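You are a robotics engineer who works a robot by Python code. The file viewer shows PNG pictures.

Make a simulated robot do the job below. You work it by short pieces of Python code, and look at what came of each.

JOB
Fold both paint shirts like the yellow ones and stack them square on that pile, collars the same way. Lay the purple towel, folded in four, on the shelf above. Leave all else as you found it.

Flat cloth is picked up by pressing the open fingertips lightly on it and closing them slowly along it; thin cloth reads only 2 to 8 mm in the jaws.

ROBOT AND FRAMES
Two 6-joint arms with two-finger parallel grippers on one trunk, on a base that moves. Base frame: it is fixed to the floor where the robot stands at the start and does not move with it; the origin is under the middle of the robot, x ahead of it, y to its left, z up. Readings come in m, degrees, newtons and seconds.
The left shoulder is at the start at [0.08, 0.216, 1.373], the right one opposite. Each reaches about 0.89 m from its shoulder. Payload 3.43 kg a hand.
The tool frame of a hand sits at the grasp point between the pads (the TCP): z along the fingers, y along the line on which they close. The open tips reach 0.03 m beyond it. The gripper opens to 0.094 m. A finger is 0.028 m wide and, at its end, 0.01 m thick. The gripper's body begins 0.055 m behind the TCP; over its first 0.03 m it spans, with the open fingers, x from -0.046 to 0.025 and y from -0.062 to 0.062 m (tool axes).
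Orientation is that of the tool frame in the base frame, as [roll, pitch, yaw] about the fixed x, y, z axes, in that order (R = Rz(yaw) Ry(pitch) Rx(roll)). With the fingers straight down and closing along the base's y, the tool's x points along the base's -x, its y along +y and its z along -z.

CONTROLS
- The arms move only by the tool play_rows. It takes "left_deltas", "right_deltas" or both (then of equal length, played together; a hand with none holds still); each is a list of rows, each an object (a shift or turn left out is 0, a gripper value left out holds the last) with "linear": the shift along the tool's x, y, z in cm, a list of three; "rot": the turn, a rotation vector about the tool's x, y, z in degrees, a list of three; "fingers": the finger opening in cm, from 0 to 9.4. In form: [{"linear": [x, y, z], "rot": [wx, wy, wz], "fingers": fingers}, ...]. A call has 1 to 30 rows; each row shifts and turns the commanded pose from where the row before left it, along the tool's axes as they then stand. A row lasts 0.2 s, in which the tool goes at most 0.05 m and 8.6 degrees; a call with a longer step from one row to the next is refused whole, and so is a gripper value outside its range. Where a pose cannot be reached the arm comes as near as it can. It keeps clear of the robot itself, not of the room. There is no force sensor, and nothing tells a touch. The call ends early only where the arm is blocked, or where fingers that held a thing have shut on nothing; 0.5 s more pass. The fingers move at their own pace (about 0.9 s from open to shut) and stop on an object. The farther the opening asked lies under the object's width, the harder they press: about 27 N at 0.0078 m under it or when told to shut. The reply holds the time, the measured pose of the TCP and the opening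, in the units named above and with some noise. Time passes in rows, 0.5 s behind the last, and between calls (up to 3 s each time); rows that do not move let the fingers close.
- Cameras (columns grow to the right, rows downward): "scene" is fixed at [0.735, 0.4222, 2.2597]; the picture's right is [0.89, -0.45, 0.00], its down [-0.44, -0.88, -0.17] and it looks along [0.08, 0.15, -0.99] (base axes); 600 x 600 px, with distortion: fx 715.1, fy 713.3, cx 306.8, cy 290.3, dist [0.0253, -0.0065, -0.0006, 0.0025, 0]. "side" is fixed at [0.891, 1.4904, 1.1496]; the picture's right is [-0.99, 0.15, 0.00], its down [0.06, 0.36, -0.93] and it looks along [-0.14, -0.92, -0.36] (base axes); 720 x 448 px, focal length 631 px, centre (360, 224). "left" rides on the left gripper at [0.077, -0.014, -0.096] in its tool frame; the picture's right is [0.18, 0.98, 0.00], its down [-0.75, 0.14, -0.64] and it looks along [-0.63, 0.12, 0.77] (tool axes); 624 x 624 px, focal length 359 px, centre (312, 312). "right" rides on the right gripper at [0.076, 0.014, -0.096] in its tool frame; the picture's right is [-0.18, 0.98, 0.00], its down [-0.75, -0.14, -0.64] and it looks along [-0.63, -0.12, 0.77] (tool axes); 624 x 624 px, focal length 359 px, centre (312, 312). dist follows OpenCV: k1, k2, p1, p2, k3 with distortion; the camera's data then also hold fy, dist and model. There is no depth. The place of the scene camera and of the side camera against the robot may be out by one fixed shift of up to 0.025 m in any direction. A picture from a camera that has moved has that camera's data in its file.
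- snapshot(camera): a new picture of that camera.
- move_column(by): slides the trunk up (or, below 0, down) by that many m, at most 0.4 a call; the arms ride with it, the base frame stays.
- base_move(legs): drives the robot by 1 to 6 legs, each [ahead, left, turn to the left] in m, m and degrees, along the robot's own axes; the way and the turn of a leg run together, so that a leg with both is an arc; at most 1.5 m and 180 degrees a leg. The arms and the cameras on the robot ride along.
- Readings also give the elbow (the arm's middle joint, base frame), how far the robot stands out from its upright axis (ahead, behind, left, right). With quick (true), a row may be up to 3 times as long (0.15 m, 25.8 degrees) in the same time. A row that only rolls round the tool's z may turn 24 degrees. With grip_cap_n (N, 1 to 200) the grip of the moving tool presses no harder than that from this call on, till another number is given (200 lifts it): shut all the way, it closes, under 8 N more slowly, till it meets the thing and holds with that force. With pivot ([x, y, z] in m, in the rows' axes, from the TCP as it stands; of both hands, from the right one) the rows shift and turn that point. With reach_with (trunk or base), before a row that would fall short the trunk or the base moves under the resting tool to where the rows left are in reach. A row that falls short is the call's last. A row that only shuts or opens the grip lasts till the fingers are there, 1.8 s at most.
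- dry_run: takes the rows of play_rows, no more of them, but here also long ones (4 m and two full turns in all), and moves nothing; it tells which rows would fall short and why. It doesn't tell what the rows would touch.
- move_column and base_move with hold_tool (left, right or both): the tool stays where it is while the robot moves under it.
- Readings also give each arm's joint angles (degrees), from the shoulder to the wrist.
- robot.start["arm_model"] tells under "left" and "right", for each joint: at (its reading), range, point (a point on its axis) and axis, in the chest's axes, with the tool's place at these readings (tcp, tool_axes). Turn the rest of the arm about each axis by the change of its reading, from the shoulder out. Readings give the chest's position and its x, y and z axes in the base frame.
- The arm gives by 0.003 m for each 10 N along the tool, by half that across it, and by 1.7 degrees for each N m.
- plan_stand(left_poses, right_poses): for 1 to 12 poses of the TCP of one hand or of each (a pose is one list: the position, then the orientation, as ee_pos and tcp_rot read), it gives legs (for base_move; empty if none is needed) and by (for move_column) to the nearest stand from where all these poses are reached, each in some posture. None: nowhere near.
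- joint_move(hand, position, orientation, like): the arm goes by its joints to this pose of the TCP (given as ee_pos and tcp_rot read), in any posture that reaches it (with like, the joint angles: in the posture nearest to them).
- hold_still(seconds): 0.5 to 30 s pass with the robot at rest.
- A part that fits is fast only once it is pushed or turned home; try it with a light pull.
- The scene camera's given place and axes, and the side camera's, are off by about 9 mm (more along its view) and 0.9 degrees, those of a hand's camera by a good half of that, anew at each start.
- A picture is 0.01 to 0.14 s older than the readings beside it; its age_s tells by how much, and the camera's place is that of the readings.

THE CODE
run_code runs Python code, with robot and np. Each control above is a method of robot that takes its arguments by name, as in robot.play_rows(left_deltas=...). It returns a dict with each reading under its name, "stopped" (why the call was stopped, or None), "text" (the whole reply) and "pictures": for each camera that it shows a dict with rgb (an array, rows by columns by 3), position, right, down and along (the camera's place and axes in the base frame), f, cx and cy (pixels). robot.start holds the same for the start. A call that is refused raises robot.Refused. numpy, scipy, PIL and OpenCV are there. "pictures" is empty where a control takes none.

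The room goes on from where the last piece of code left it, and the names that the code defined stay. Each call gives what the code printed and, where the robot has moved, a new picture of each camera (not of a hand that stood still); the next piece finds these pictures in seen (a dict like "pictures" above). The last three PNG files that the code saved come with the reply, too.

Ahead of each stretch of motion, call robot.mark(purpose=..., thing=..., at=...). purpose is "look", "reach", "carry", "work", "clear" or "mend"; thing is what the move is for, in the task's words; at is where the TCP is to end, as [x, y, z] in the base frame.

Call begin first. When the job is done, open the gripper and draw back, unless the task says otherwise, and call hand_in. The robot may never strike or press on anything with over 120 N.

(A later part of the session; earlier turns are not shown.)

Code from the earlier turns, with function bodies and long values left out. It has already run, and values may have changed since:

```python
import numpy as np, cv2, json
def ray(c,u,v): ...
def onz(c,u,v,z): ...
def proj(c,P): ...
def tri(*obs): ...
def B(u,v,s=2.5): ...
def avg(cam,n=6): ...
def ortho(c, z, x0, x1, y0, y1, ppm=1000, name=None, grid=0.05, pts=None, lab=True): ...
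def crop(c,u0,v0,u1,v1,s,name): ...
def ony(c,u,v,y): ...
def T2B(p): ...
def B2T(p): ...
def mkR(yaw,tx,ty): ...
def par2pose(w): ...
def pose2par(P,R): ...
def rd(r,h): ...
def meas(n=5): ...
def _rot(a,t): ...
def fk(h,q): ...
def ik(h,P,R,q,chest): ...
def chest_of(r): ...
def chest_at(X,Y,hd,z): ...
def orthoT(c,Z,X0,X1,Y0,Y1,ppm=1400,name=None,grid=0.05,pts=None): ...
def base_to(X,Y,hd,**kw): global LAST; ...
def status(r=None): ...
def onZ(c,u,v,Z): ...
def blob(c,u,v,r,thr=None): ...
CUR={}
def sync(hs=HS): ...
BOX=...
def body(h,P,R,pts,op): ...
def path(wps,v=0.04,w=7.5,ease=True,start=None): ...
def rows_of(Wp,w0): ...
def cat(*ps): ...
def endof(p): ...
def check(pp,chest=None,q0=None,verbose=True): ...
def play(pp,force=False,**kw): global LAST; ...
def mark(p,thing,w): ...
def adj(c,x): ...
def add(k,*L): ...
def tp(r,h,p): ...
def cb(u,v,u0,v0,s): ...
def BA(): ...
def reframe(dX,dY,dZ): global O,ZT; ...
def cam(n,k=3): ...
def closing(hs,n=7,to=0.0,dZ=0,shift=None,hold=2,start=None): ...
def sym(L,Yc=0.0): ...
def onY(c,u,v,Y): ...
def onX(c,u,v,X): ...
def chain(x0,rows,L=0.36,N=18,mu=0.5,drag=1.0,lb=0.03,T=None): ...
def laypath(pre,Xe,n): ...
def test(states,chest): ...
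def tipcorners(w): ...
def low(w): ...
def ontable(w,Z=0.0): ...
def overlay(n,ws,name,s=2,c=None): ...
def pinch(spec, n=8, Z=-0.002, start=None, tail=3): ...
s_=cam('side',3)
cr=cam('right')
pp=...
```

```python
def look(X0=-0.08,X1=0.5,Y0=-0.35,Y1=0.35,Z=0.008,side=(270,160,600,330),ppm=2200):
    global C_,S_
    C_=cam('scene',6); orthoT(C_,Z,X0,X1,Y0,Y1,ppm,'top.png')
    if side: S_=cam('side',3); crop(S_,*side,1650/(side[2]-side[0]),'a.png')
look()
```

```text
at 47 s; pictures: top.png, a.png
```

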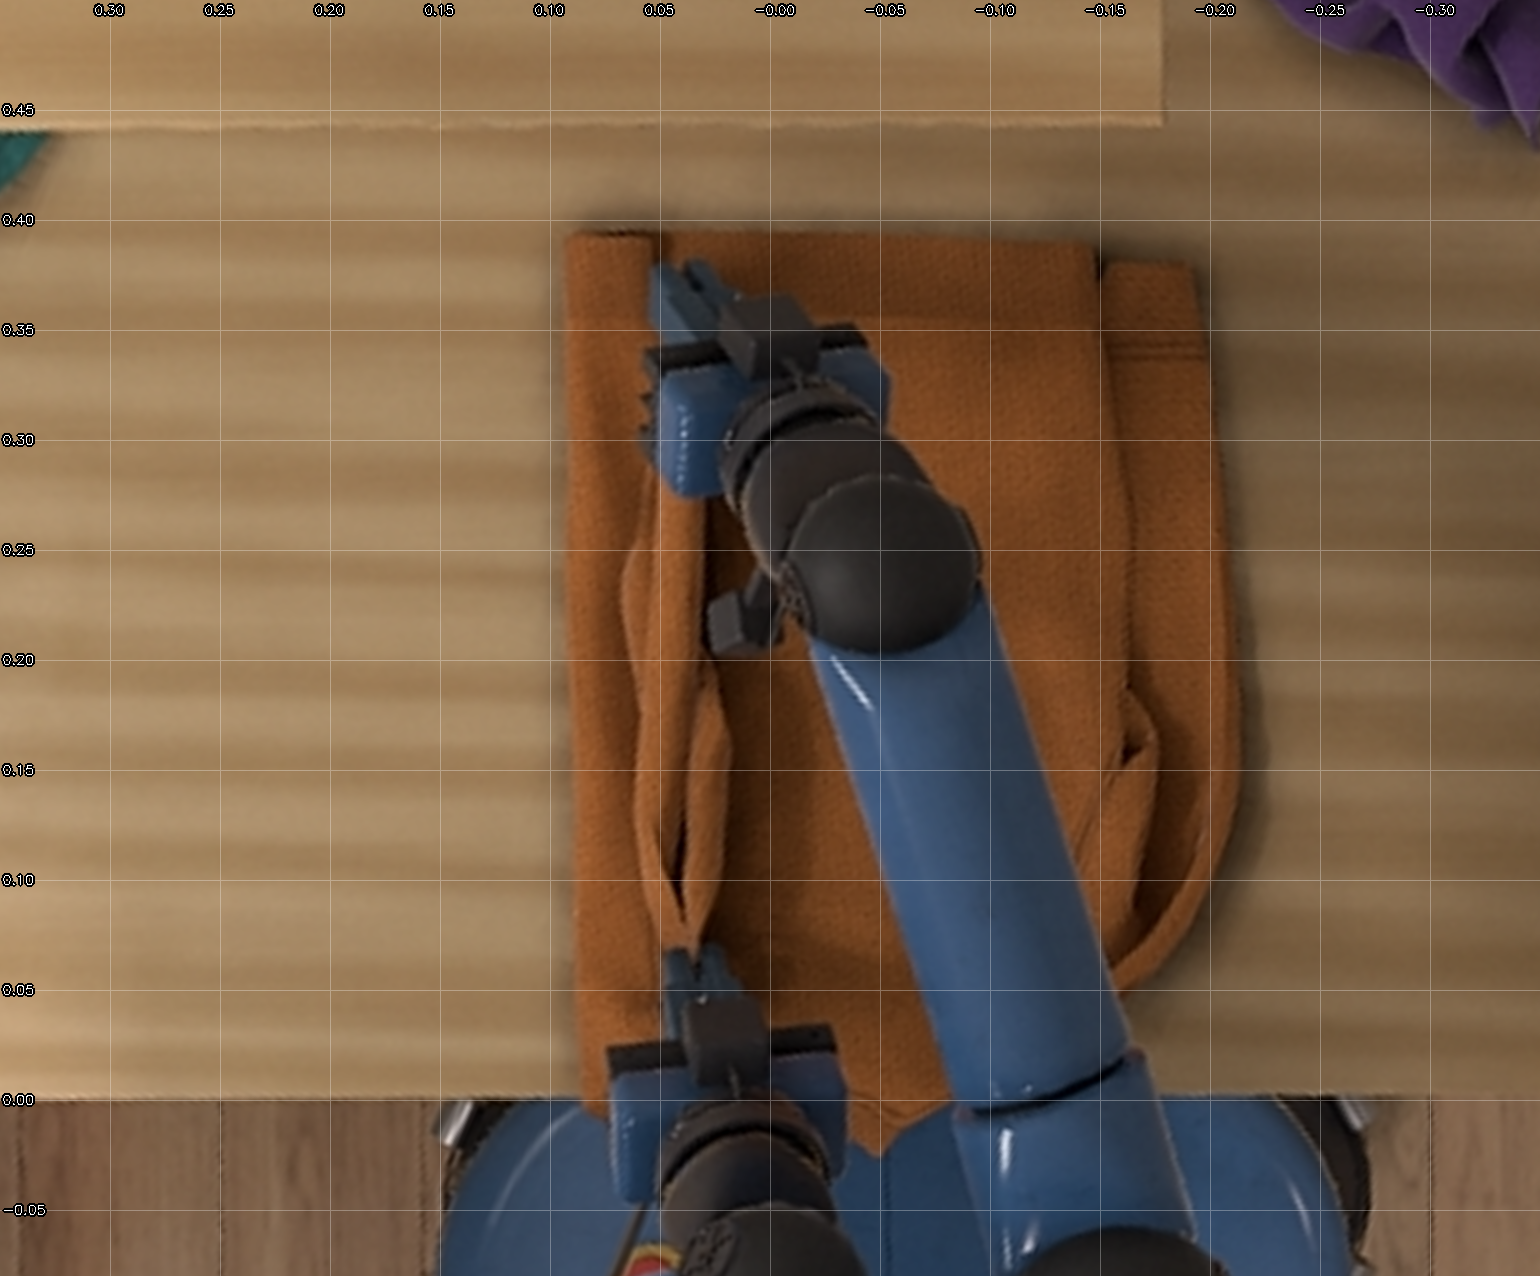

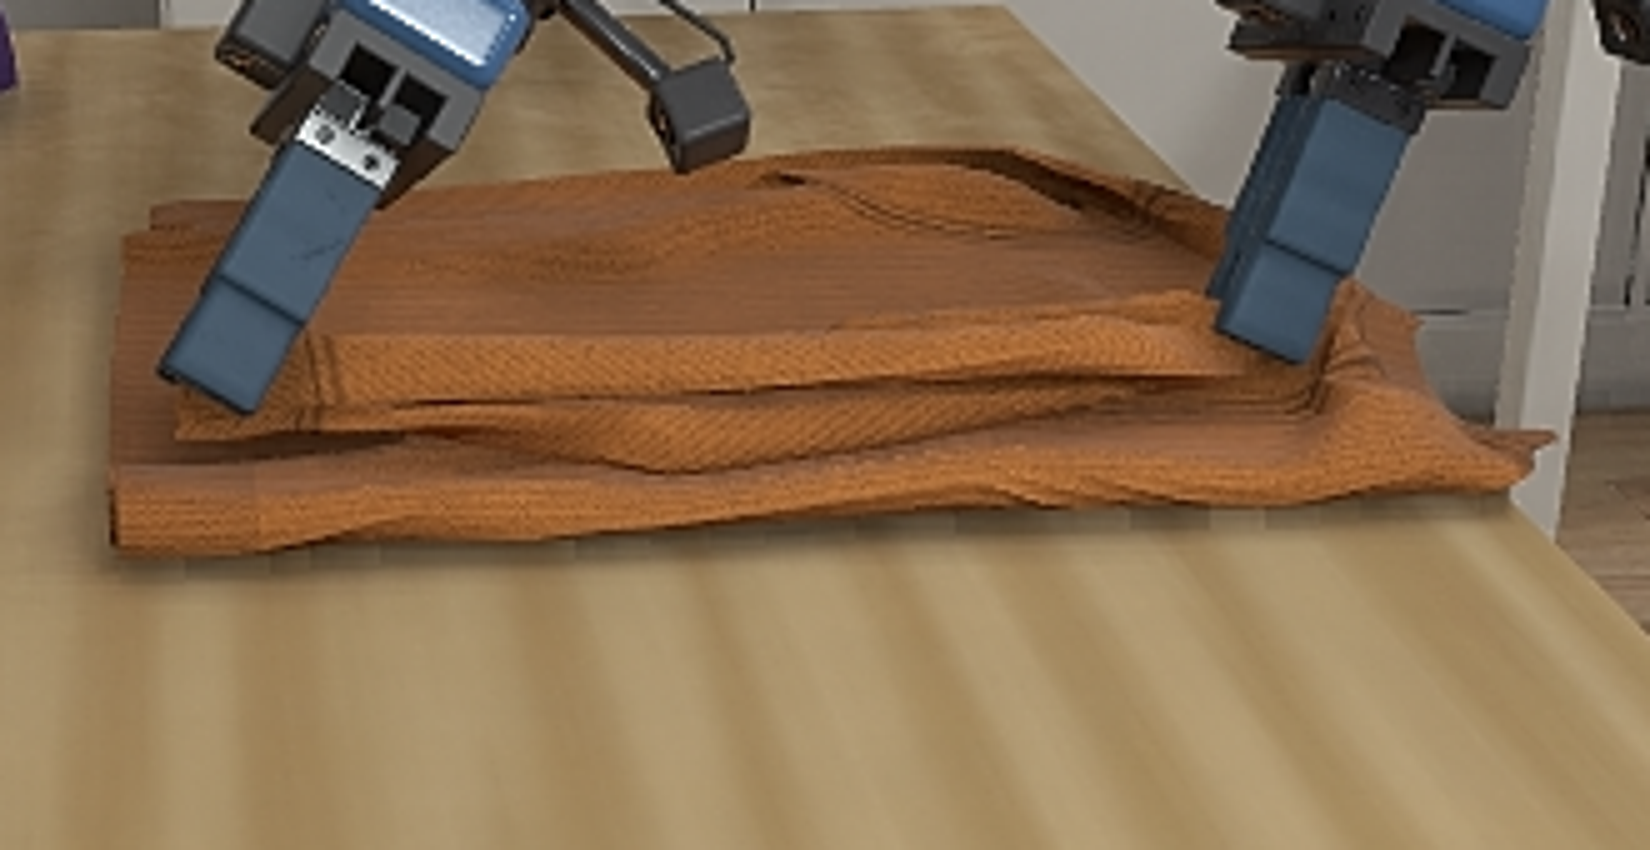

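```python
p1=path({'left':[(0.062,0.030,0.021,0,25,17,0),(0.062,0.026,0.024,0,25,16,0.022),(0.062,0.010,0.032,0,25,10,0.03),(0.066,0.005,0.06,0,26,4,0.04)],
        'right':[(0.368,0.036,0.021,0,33,30,0),(0.368,0.032,0.025,0,33,30,0.022),(0.368,0.008,0.032,0,32,26,0.03),(0.36,-0.03,0.06,0,30,18,0.04)]},v=[0.008,0.003,0.014,0.025],ease=False)
p2=path({'left':[(0.17,0.03,0.085,0,30,0,0.06),(0.29,-0.06,0.075,0,35,3,0.075),(0.366,-0.162,0.04,0,37,5,0.083)],
        'right':[(0.27,-0.17,0.08,0,27,6,0.05),(0.15,-0.19,0.075,0,25,3,0.058),(0.076,-0.166,0.048,0,25,4,0.062)]},v=0.045,start=endof(p1))
check(cat(p1,p2))
mark('clear','orange paint shirt',p1['right'][-1]); play(p1)
mark('reach','orange paint shirt',p2['left'][-1]); play(p2); look()
```

```text
rows 19 ikerr {'left': (np.float64(0.0002), 3), 'right': (np.float64(0.0002), 3)} clear {'table': (0.047, 'right', 0), 'arms': (0.026, 0)}
   left qmin [ -56.   -8.    0.   37.  -32. -104.   30.] qmax [-35.  45.   0. 125. -17. -61.  53.] maxstep 17.0
   right qmin [-16. -26.   0.  75.  -0. -93.   3.] qmax [ -1.  19.   0. 135.  22. -54.  14.] maxstep 7.0
rows 7 ikerr {'left': (np.float64(0.0002), 3), 'right': (np.float64(0.0002), 3)} clear {'table': (0.047, 'right', 0), 'arms': (0.026, 0)}
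   left qmin [ -56.   -8.    0.  113.  -31. -104.   45.] qmax [ -53.   -6.    0.  123.  -23. -101.   47.] maxstep 4.0
   right qmin [-16.  18.   0.  75.  10. -72.  10.] qmax [-13.  19.   0.  87.  22. -54.  14.] maxstep 7.0
left at [ 0.0656  0.0037  0.0601  0.2083 25.9105  4.3763] err mm [-0.4 -1.3  0.1] [ 0.2 -0.1  0.4] open 0.0397
right at [ 0.3597 -0.0306  0.06   -0.2255 29.9183 17.8991] err mm [-0.3 -0.6 -0. ] [-0.2 -0.1 -0.1] open 0.0405
t 48.6 chest 1.313
rows 12 ikerr {'left': (np.float64(0.0002), 10), 'right': (np.float64(0.0), 11)} clear {'arms': (0.038, 8)}
   left qmin [ -50.   -8.    0.   38.  -32. -100.   30.] qmax [-35.  45.   0. 125. -17. -61.  53.] maxstep 17.0
   right qmin [-11. -26.   0.  91.  -0. -93.   3.] qmax [ -1.  17.   0. 135.   9. -76.  13.] maxstep 7.0
left at [ 0.3654 -0.1638  0.0399  0.0927 37.0532  5.2863] err mm [-0.6 -1.8 -0.1] [0.1 0.1 0.3] open 0.0817
right at [ 0.0751 -0.1666  0.048   0.1335 24.9104  3.8028] err mm [-0.9 -0.6 -0. ] [ 0.1 -0.1 -0.2] open 0.0605
t 51.5 chest 1.313
at 51 s; pictures: scene, right, left, side, top.png, a.png
```

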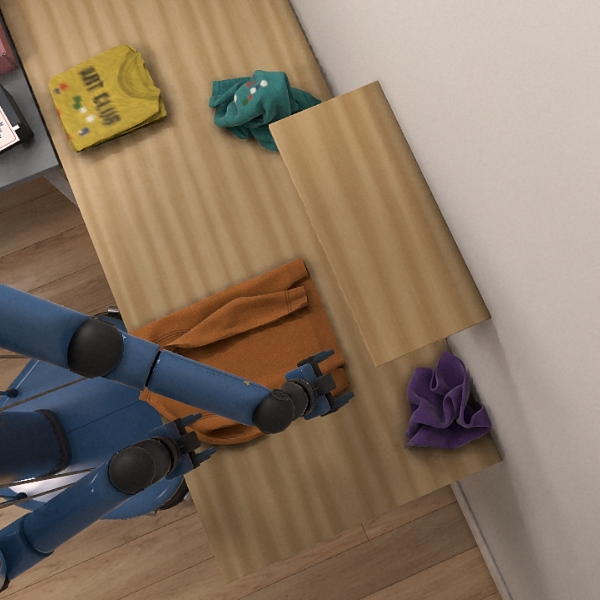

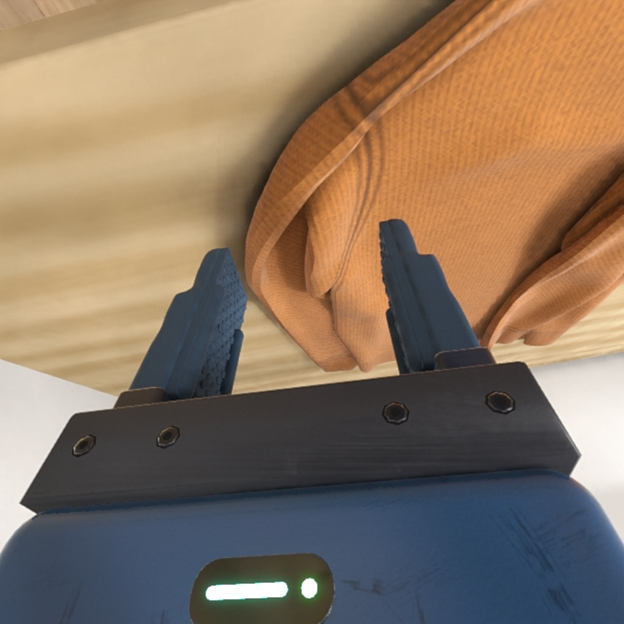

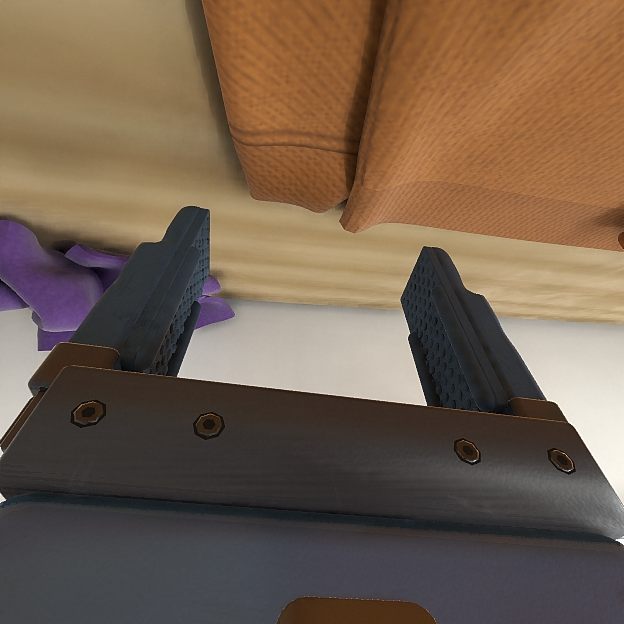

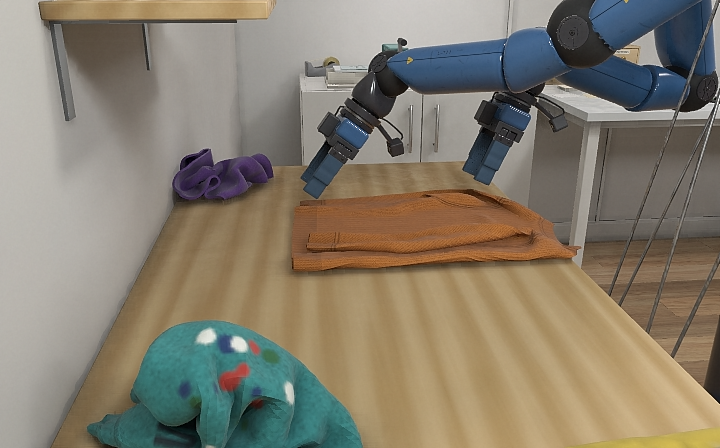

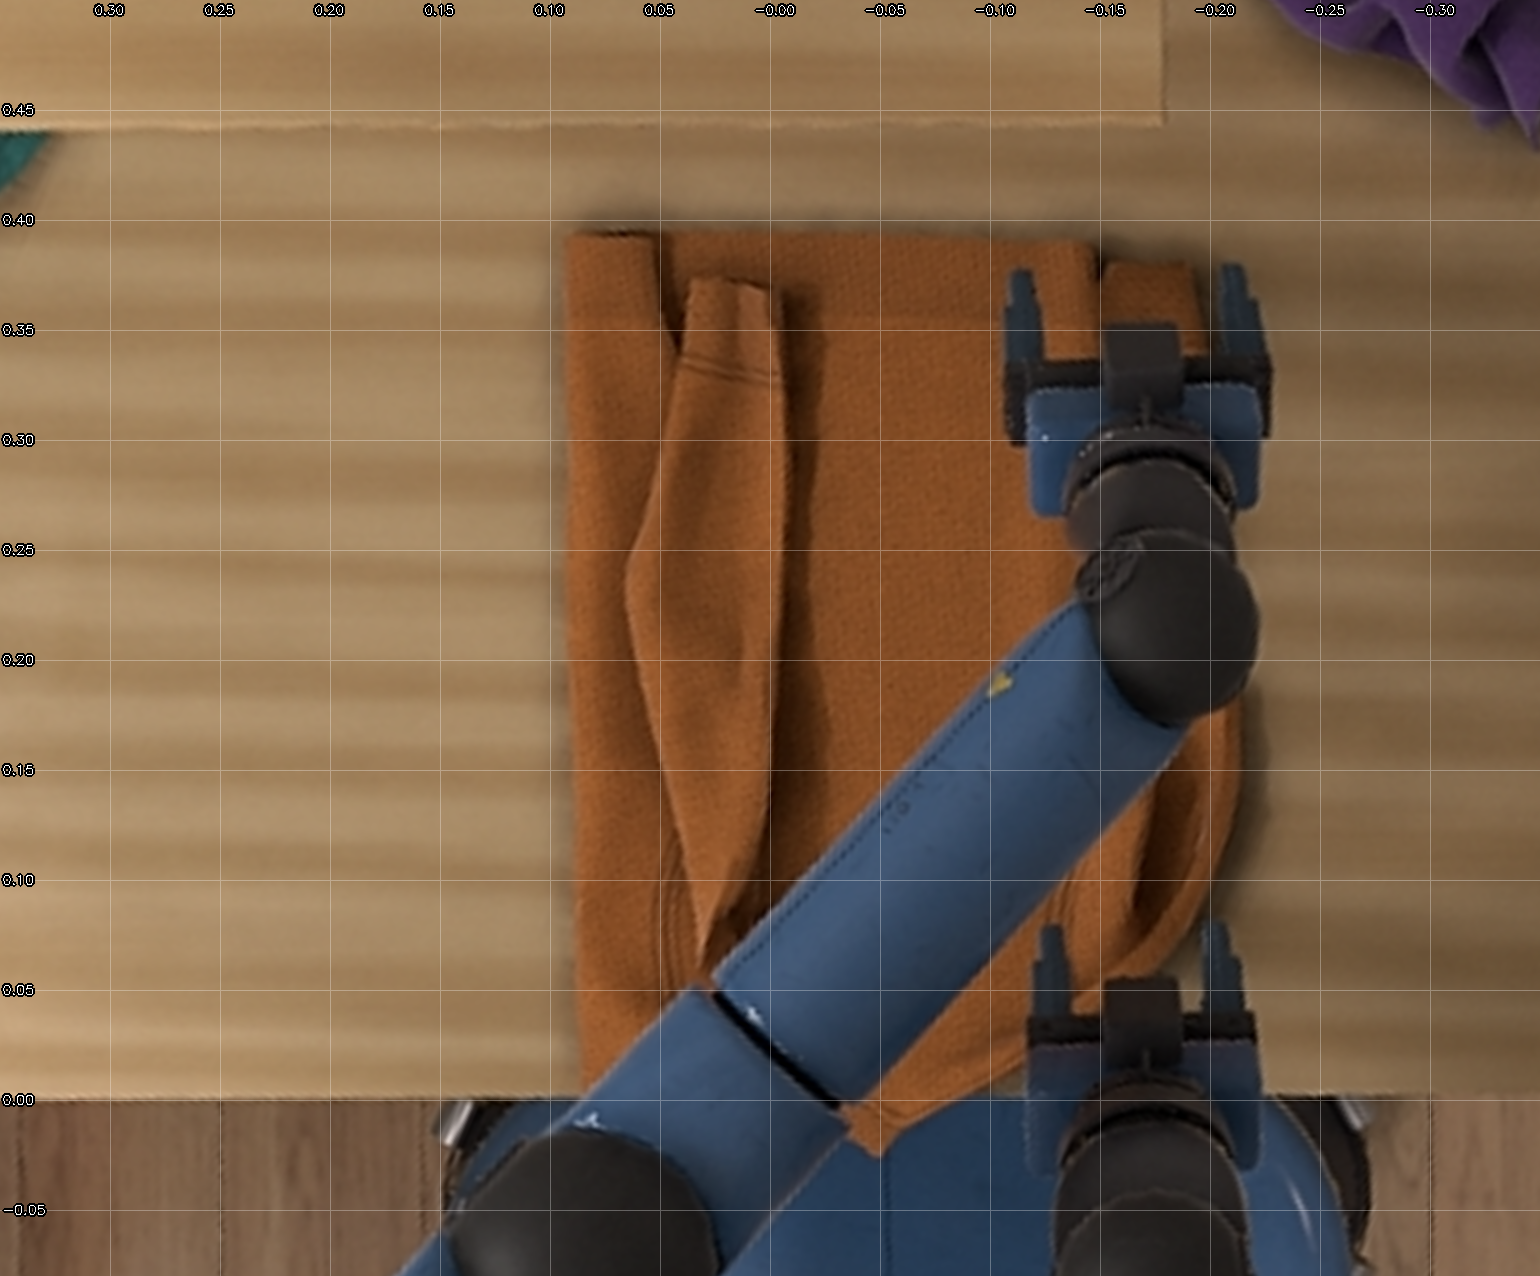

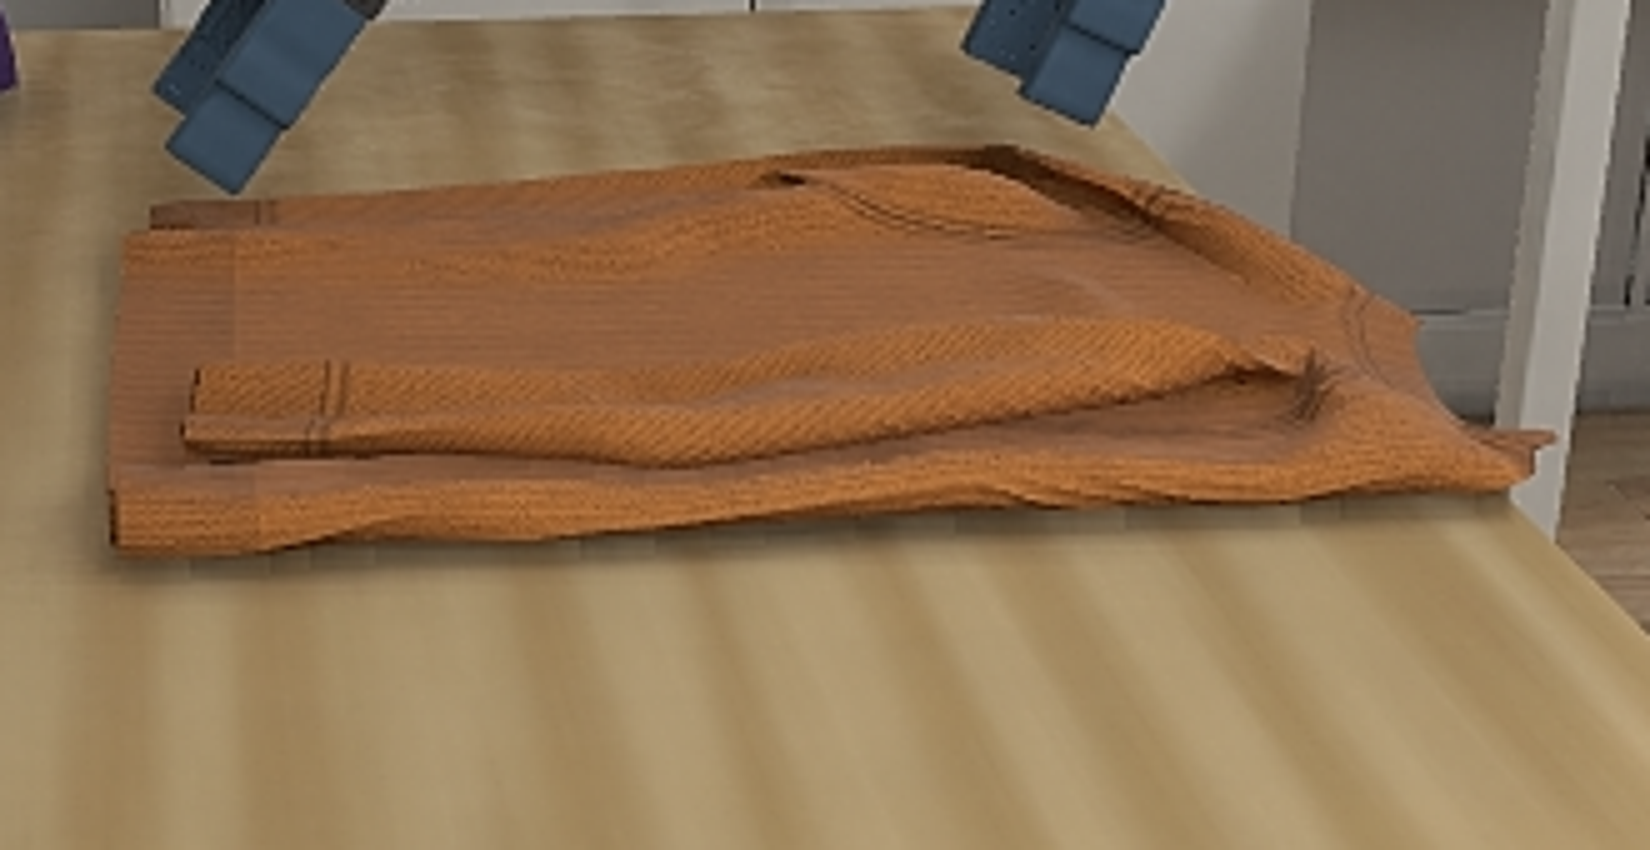

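```python
gl=ontable((0.366,-0.162,0,0,37,5,0.083),-0.0015); gr=ontable((0.078,-0.165,0,0,25,5,0.062),-0.0015)
up=np.array([0,0,.012,0,0,0,0])
p1=path({'left':[gl+up,gl],'right':[gr+up,gr]},v=[0.015,0.007])
p2=pinch({'left':(0,0.033,0,1),'right':(0,0.023,0,3)},n=9,start=endof(p1),tail=2)
play(cat(p1,p2))
```

```text
rows 16 ikerr {'left': (np.float64(0.0002), 4), 'right': (np.float64(0.0002), 2)} clear {'table': (0.042, 'left', 14)}
   left qmin [-43.  42.   0.  21. -36. -60.  52.] qmax [-41.  51.   0.  38. -32. -52.  60.] maxstep 4.0
   right qmin [-11. -27.   0. 127.   0. -82.   9.] qmax [ -8. -26.   0. 134.   3. -75.  12.] maxstep 3.0
left at [ 0.3656 -0.1321  0.011   0.0941 37.065   5.801 ] err mm [-0.4 -3.1  3.7] [ 0.1  0.1 -0.2] open 0.0063
right at [ 0.0768 -0.1437  0.0075 -0.1367 24.999   7.6162] err mm [-1.2 -1.7  2. ] [-0.1 -0.  -0.4] open 0.0073
t 55.5 chest 1.313
at 56 s; pictures: scene, right, left, side
```

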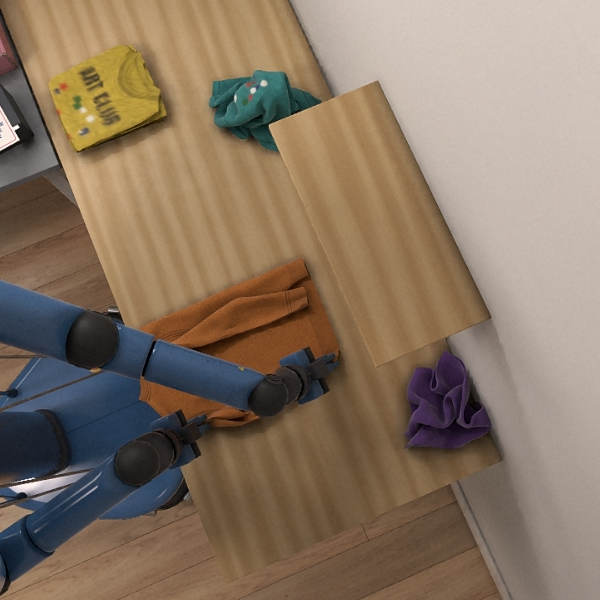

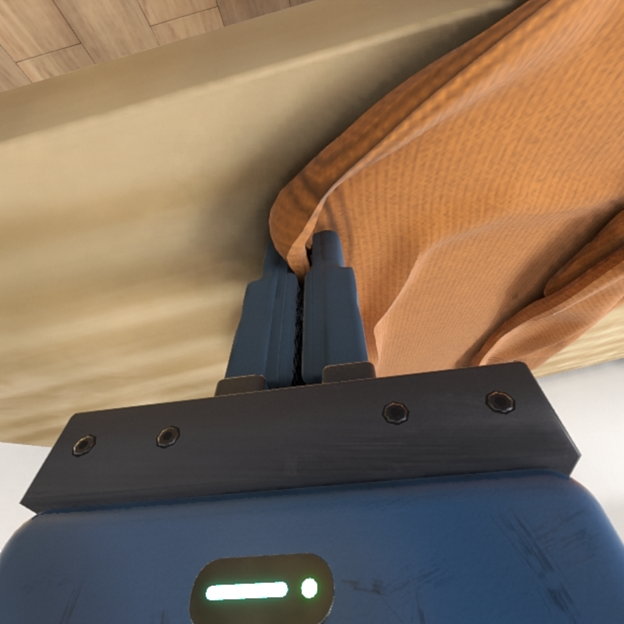

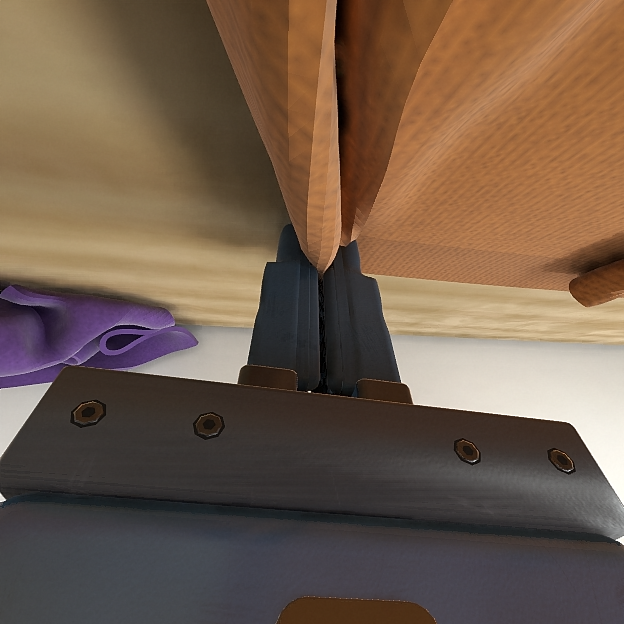

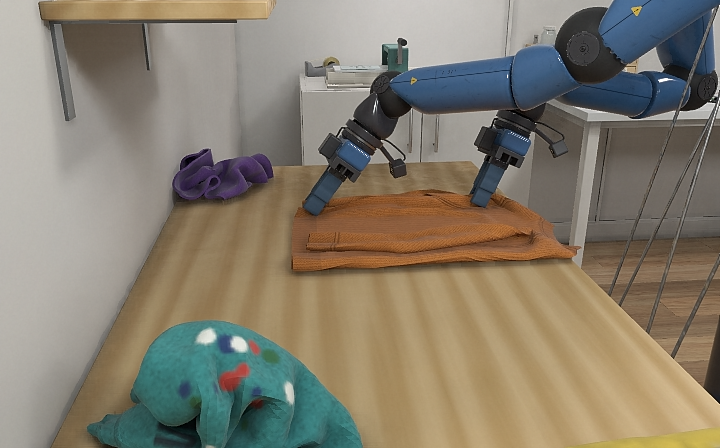

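```python
pp=path({'right':[(0.076,-0.132,0.038,0,25,3),(0.074,-0.092,0.064,0,25,-5),(0.074,-0.052,0.054,0,25,-13),(0.074,-0.034,0.03,0,25,-17)],
         'left':[(0.367,-0.121,0.036,0,36,0),(0.368,-0.088,0.054,0,35,-12),(0.368,-0.056,0.048,0,34,-24),(0.368,-0.04,0.028,0,33,-30)]},v=0.018)
mark('work','orange paint shirt',pp['left'][-1]); play(pp); look()
```

```text
rows 10 ikerr {'left': (np.float64(0.0001), 1), 'right': (np.float64(0.0002), 9)} clear {'arms': (0.027, 9)}
   right qmin [ -52.  -26.    0.  115.  -31. -105.   14.] qmax [-13.  -7.   0. 134.   1. -77.  44.] maxstep 6.0
   left qmin [-41.  21.   0.  43. -31. -63.  11.] qmax [-19.  40.   0.  76.  21. -54.  50.] maxstep 9.0
right at [  0.0734  -0.0349   0.0301   0.0554  24.8944 -16.664 ] err mm [-0.6 -0.9  0.1] [ 0.1 -0.1  0.3] open 0.0042
left at [  0.3677  -0.0412   0.0274   0.3358  32.9378 -29.6265] err mm [-0.3 -1.2 -0.6] [ 0.3 -0.1  0.4] open 0.0063
t 58.2 chest 1.313
at 58 s; pictures: scene, right, left, side, top.png, a.png
```

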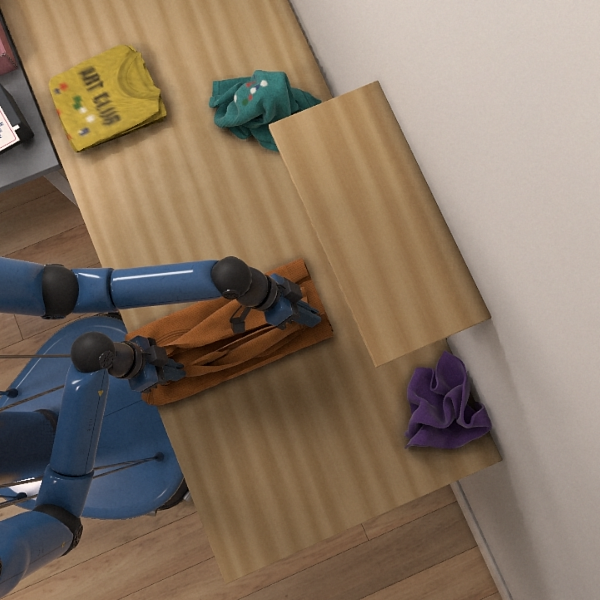

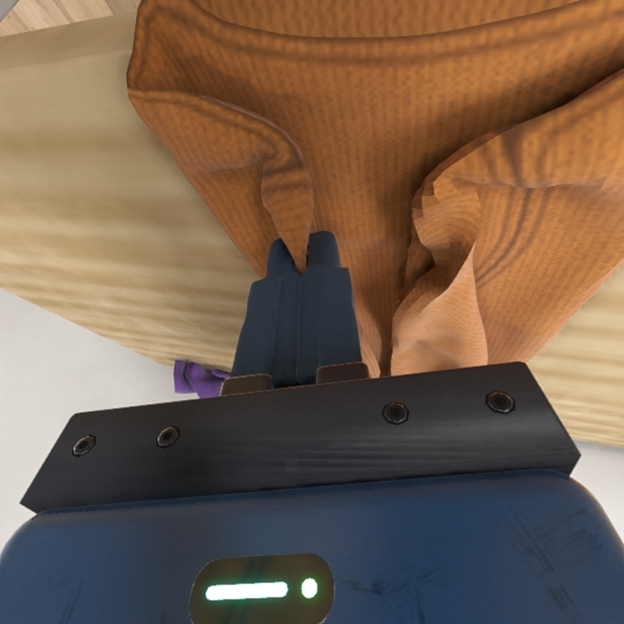

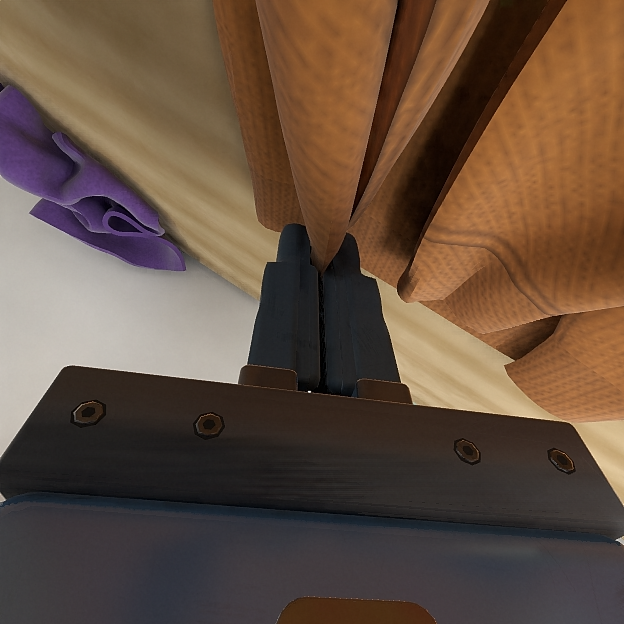

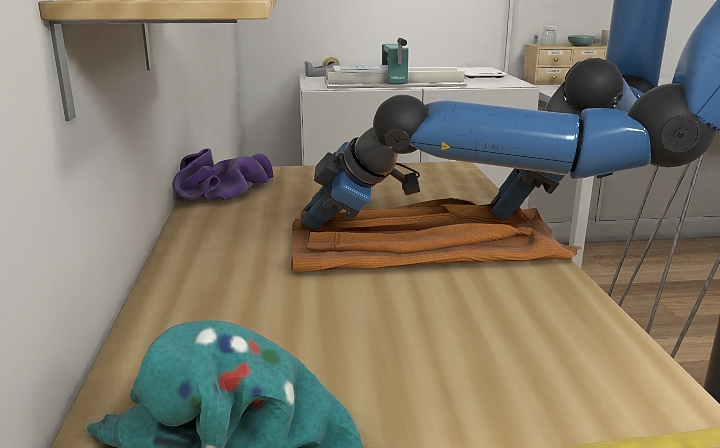

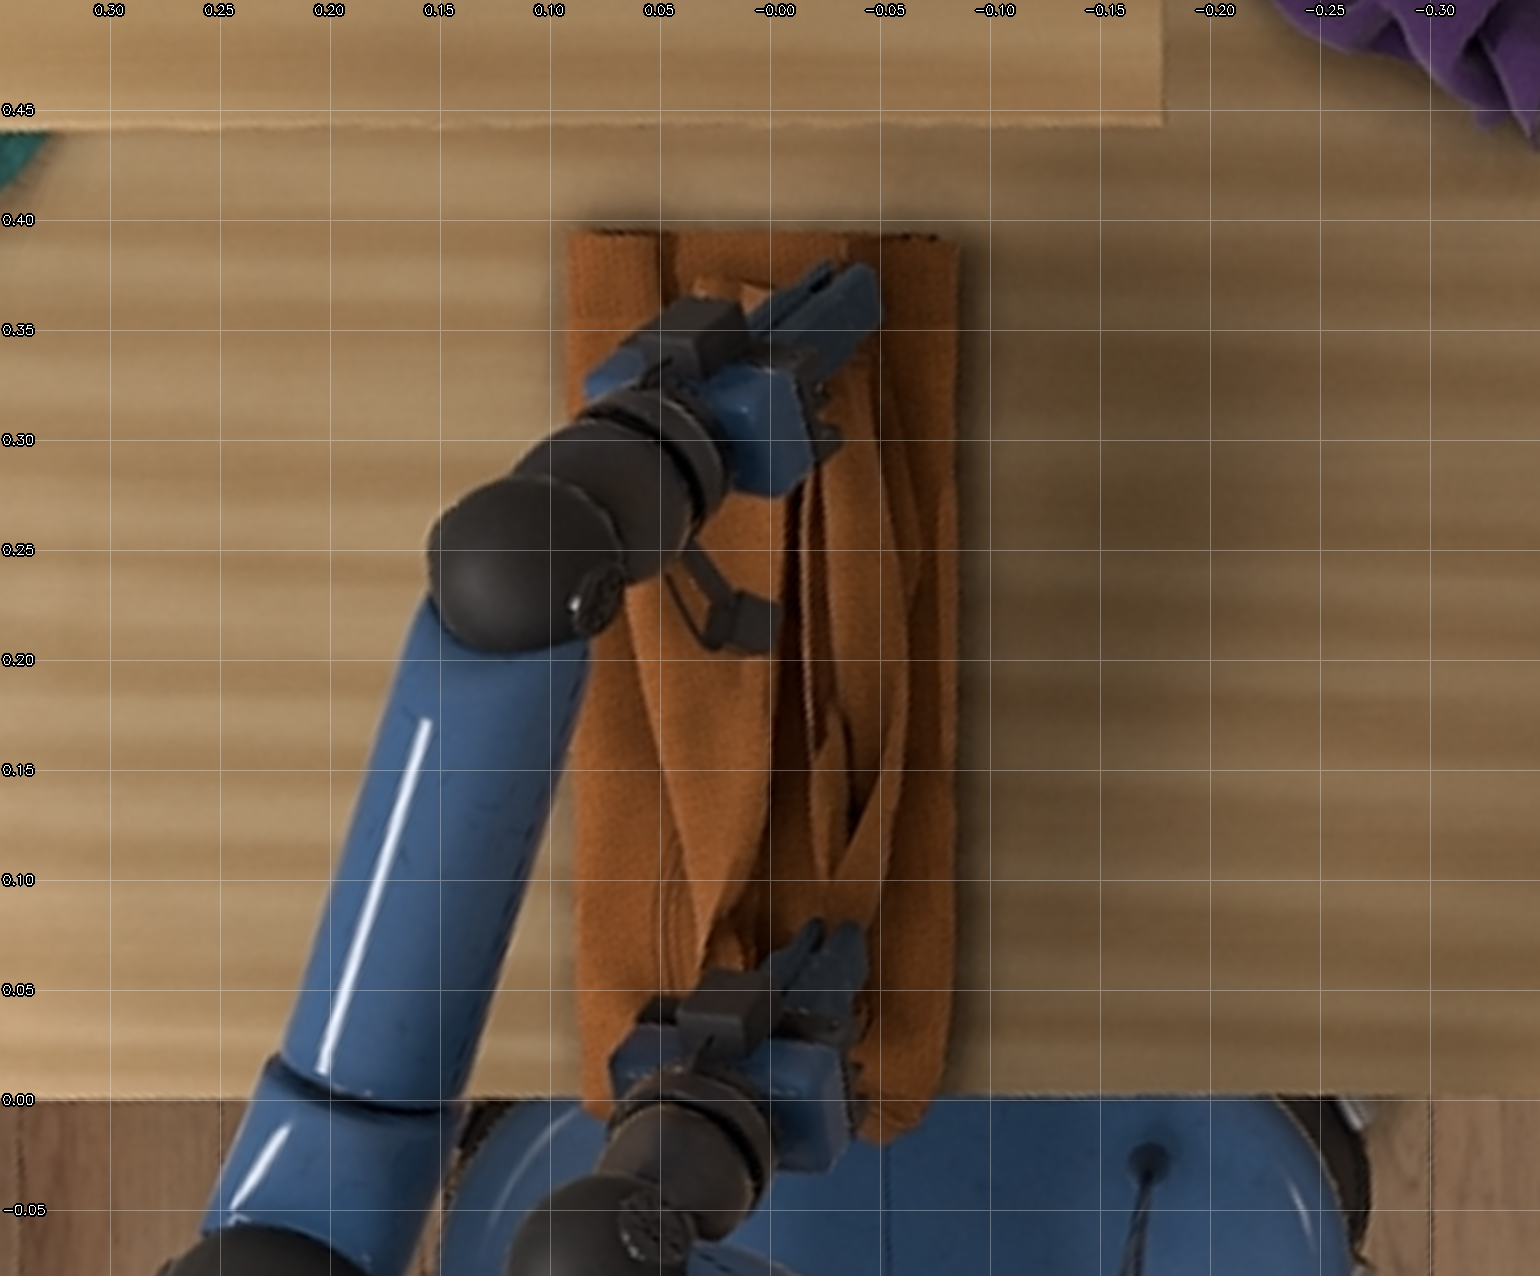

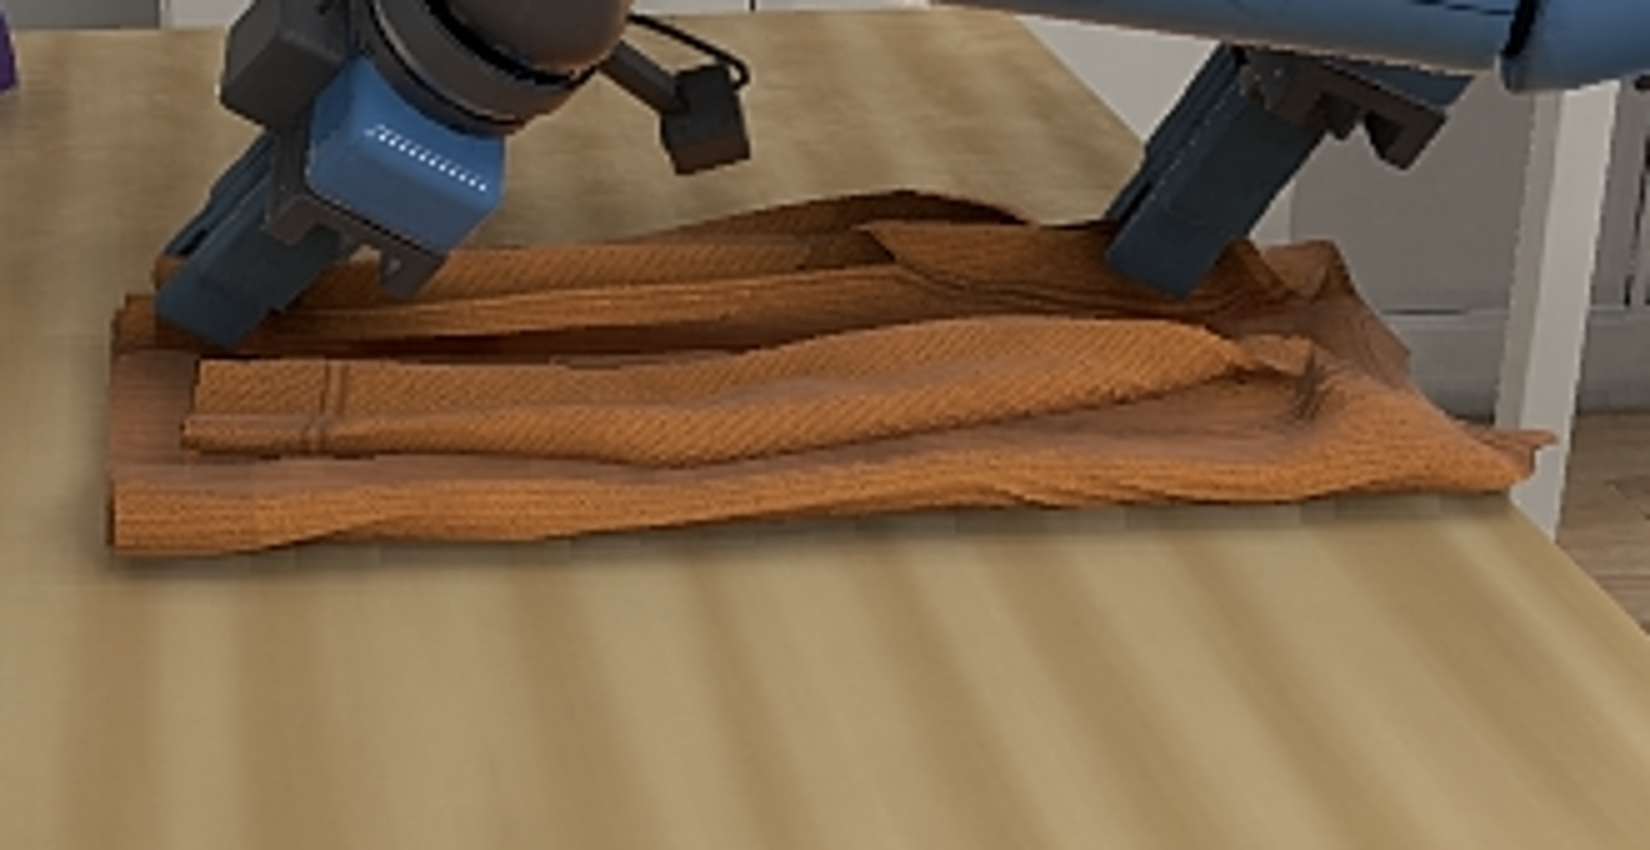

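```python
p1=path({'right':[(0.074,-0.036,0.021,0,25,-17,0),(0.074,-0.032,0.024,0,25,-16,0.022),(0.074,-0.016,0.034,0,25,-10,0.03),(0.07,-0.015,0.062,0,25,-4,0.04)],
        'left':[(0.368,-0.041,0.02,0,33,-30,0),(0.368,-0.037,0.025,0,33,-30,0.022),(0.368,-0.014,0.034,0,32,-26,0.03),(0.36,0.02,0.064,0,30,-18,0.04)]},v=[0.008,0.003,0.014,0.025],ease=False)
p2=path({'left':[(0.24,0.10,0.08,-35,24,-12,0.05),(0.10,0.10,0.07,-68,20,-10,0.06),(0.014,0.068,0.045,-90,18,-8,0.066)],
        'right':[(0.05,-0.055,0.068,35,22,4,0.05),(0.025,-0.07,0.06,68,20,8,0.06),(0.014,-0.064,0.045,90,18,8,0.066)]},v=0.045,start=endof(p1))
check(cat(p1,p2))
mark('clear','orange paint shirt',p1['left'][-1]); play(p1)
mark('reach','orange paint shirt',p2['left'][-1]); play(p2); look()
```

```text
rows 21 ikerr {'left': (np.float64(0.0002), 0), 'right': (np.float64(0.0002), 0)} clear {'table': (0.046, 'left', 0), 'arms': (0.027, 0)}
   right qmin [ -52.  -25.    0.  114.  -31. -103.  -53.] qmax [-35.  -7.   0. 138.  -5. -91.  45.] maxstep 8.0
   left qmin [-38. -24.   0.  72.  -4. -96. -54.] qmax [-12.  21.   0. 135.  21. -53.  15.] maxstep 8.0
rows 7 ikerr {'left': (np.float64(0.0002), 0), 'right': (np.float64(0.0002), 0)} clear {'table': (0.046, 'left', 0), 'arms': (0.027, 0)}
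   right qmin [ -52.  -10.    0.  114.  -31. -103.   43.] qmax [ -49.   -7.    0.  125.  -22. -101.   45.] maxstep 4.0
   left qmin [-19.  20.   0.  72.   9. -72.  11.] qmax [-17.  21.   0.  85.  21. -53.  15.] maxstep 8.0
right at [ 0.0695 -0.0151  0.0616  0.1042 24.8294 -3.9827] err mm [-0.5 -0.1 -0.4] [ 0.1 -0.2  0. ] open 0.0397
left at [  0.3597   0.0194   0.0631  -0.1476  29.7958 -18.0028] err mm [-0.3 -0.6 -0.9] [-0.1 -0.2 -0. ] open 0.0401
t 60.2 chest 1.313
rows 14 ikerr {'left': (np.float64(0.0), 13), 'right': (np.float64(0.0002), 9)} clear {}
   left qmin [-38. -24.   0.  88.  -4. -96. -54.] qmax [-12.  19.   0. 135.   9. -74.  12.] maxstep 8.0
   right qmin [ -48.  -25.    0.  127.  -21. -101.  -53.] qmax [-35. -11.   0. 138.  -5. -91.  39.] maxstep 8.0
left at [  0.0127   0.0675   0.0453 -89.9355  17.7995  -7.8061] err mm [-1.3 -0.5  0.3] [ 0.1 -0.2  0.2] open 0.0651
right at [ 0.0132 -0.0643  0.0447 90.1197 17.7712  7.9648] err mm [-0.8 -0.3 -0.3] [ 0.1 -0.2 -0. ] open 0.0647
t 63.6 chest 1.313
at 64 s; pictures: scene, right, left, side, top.png, a.png
```

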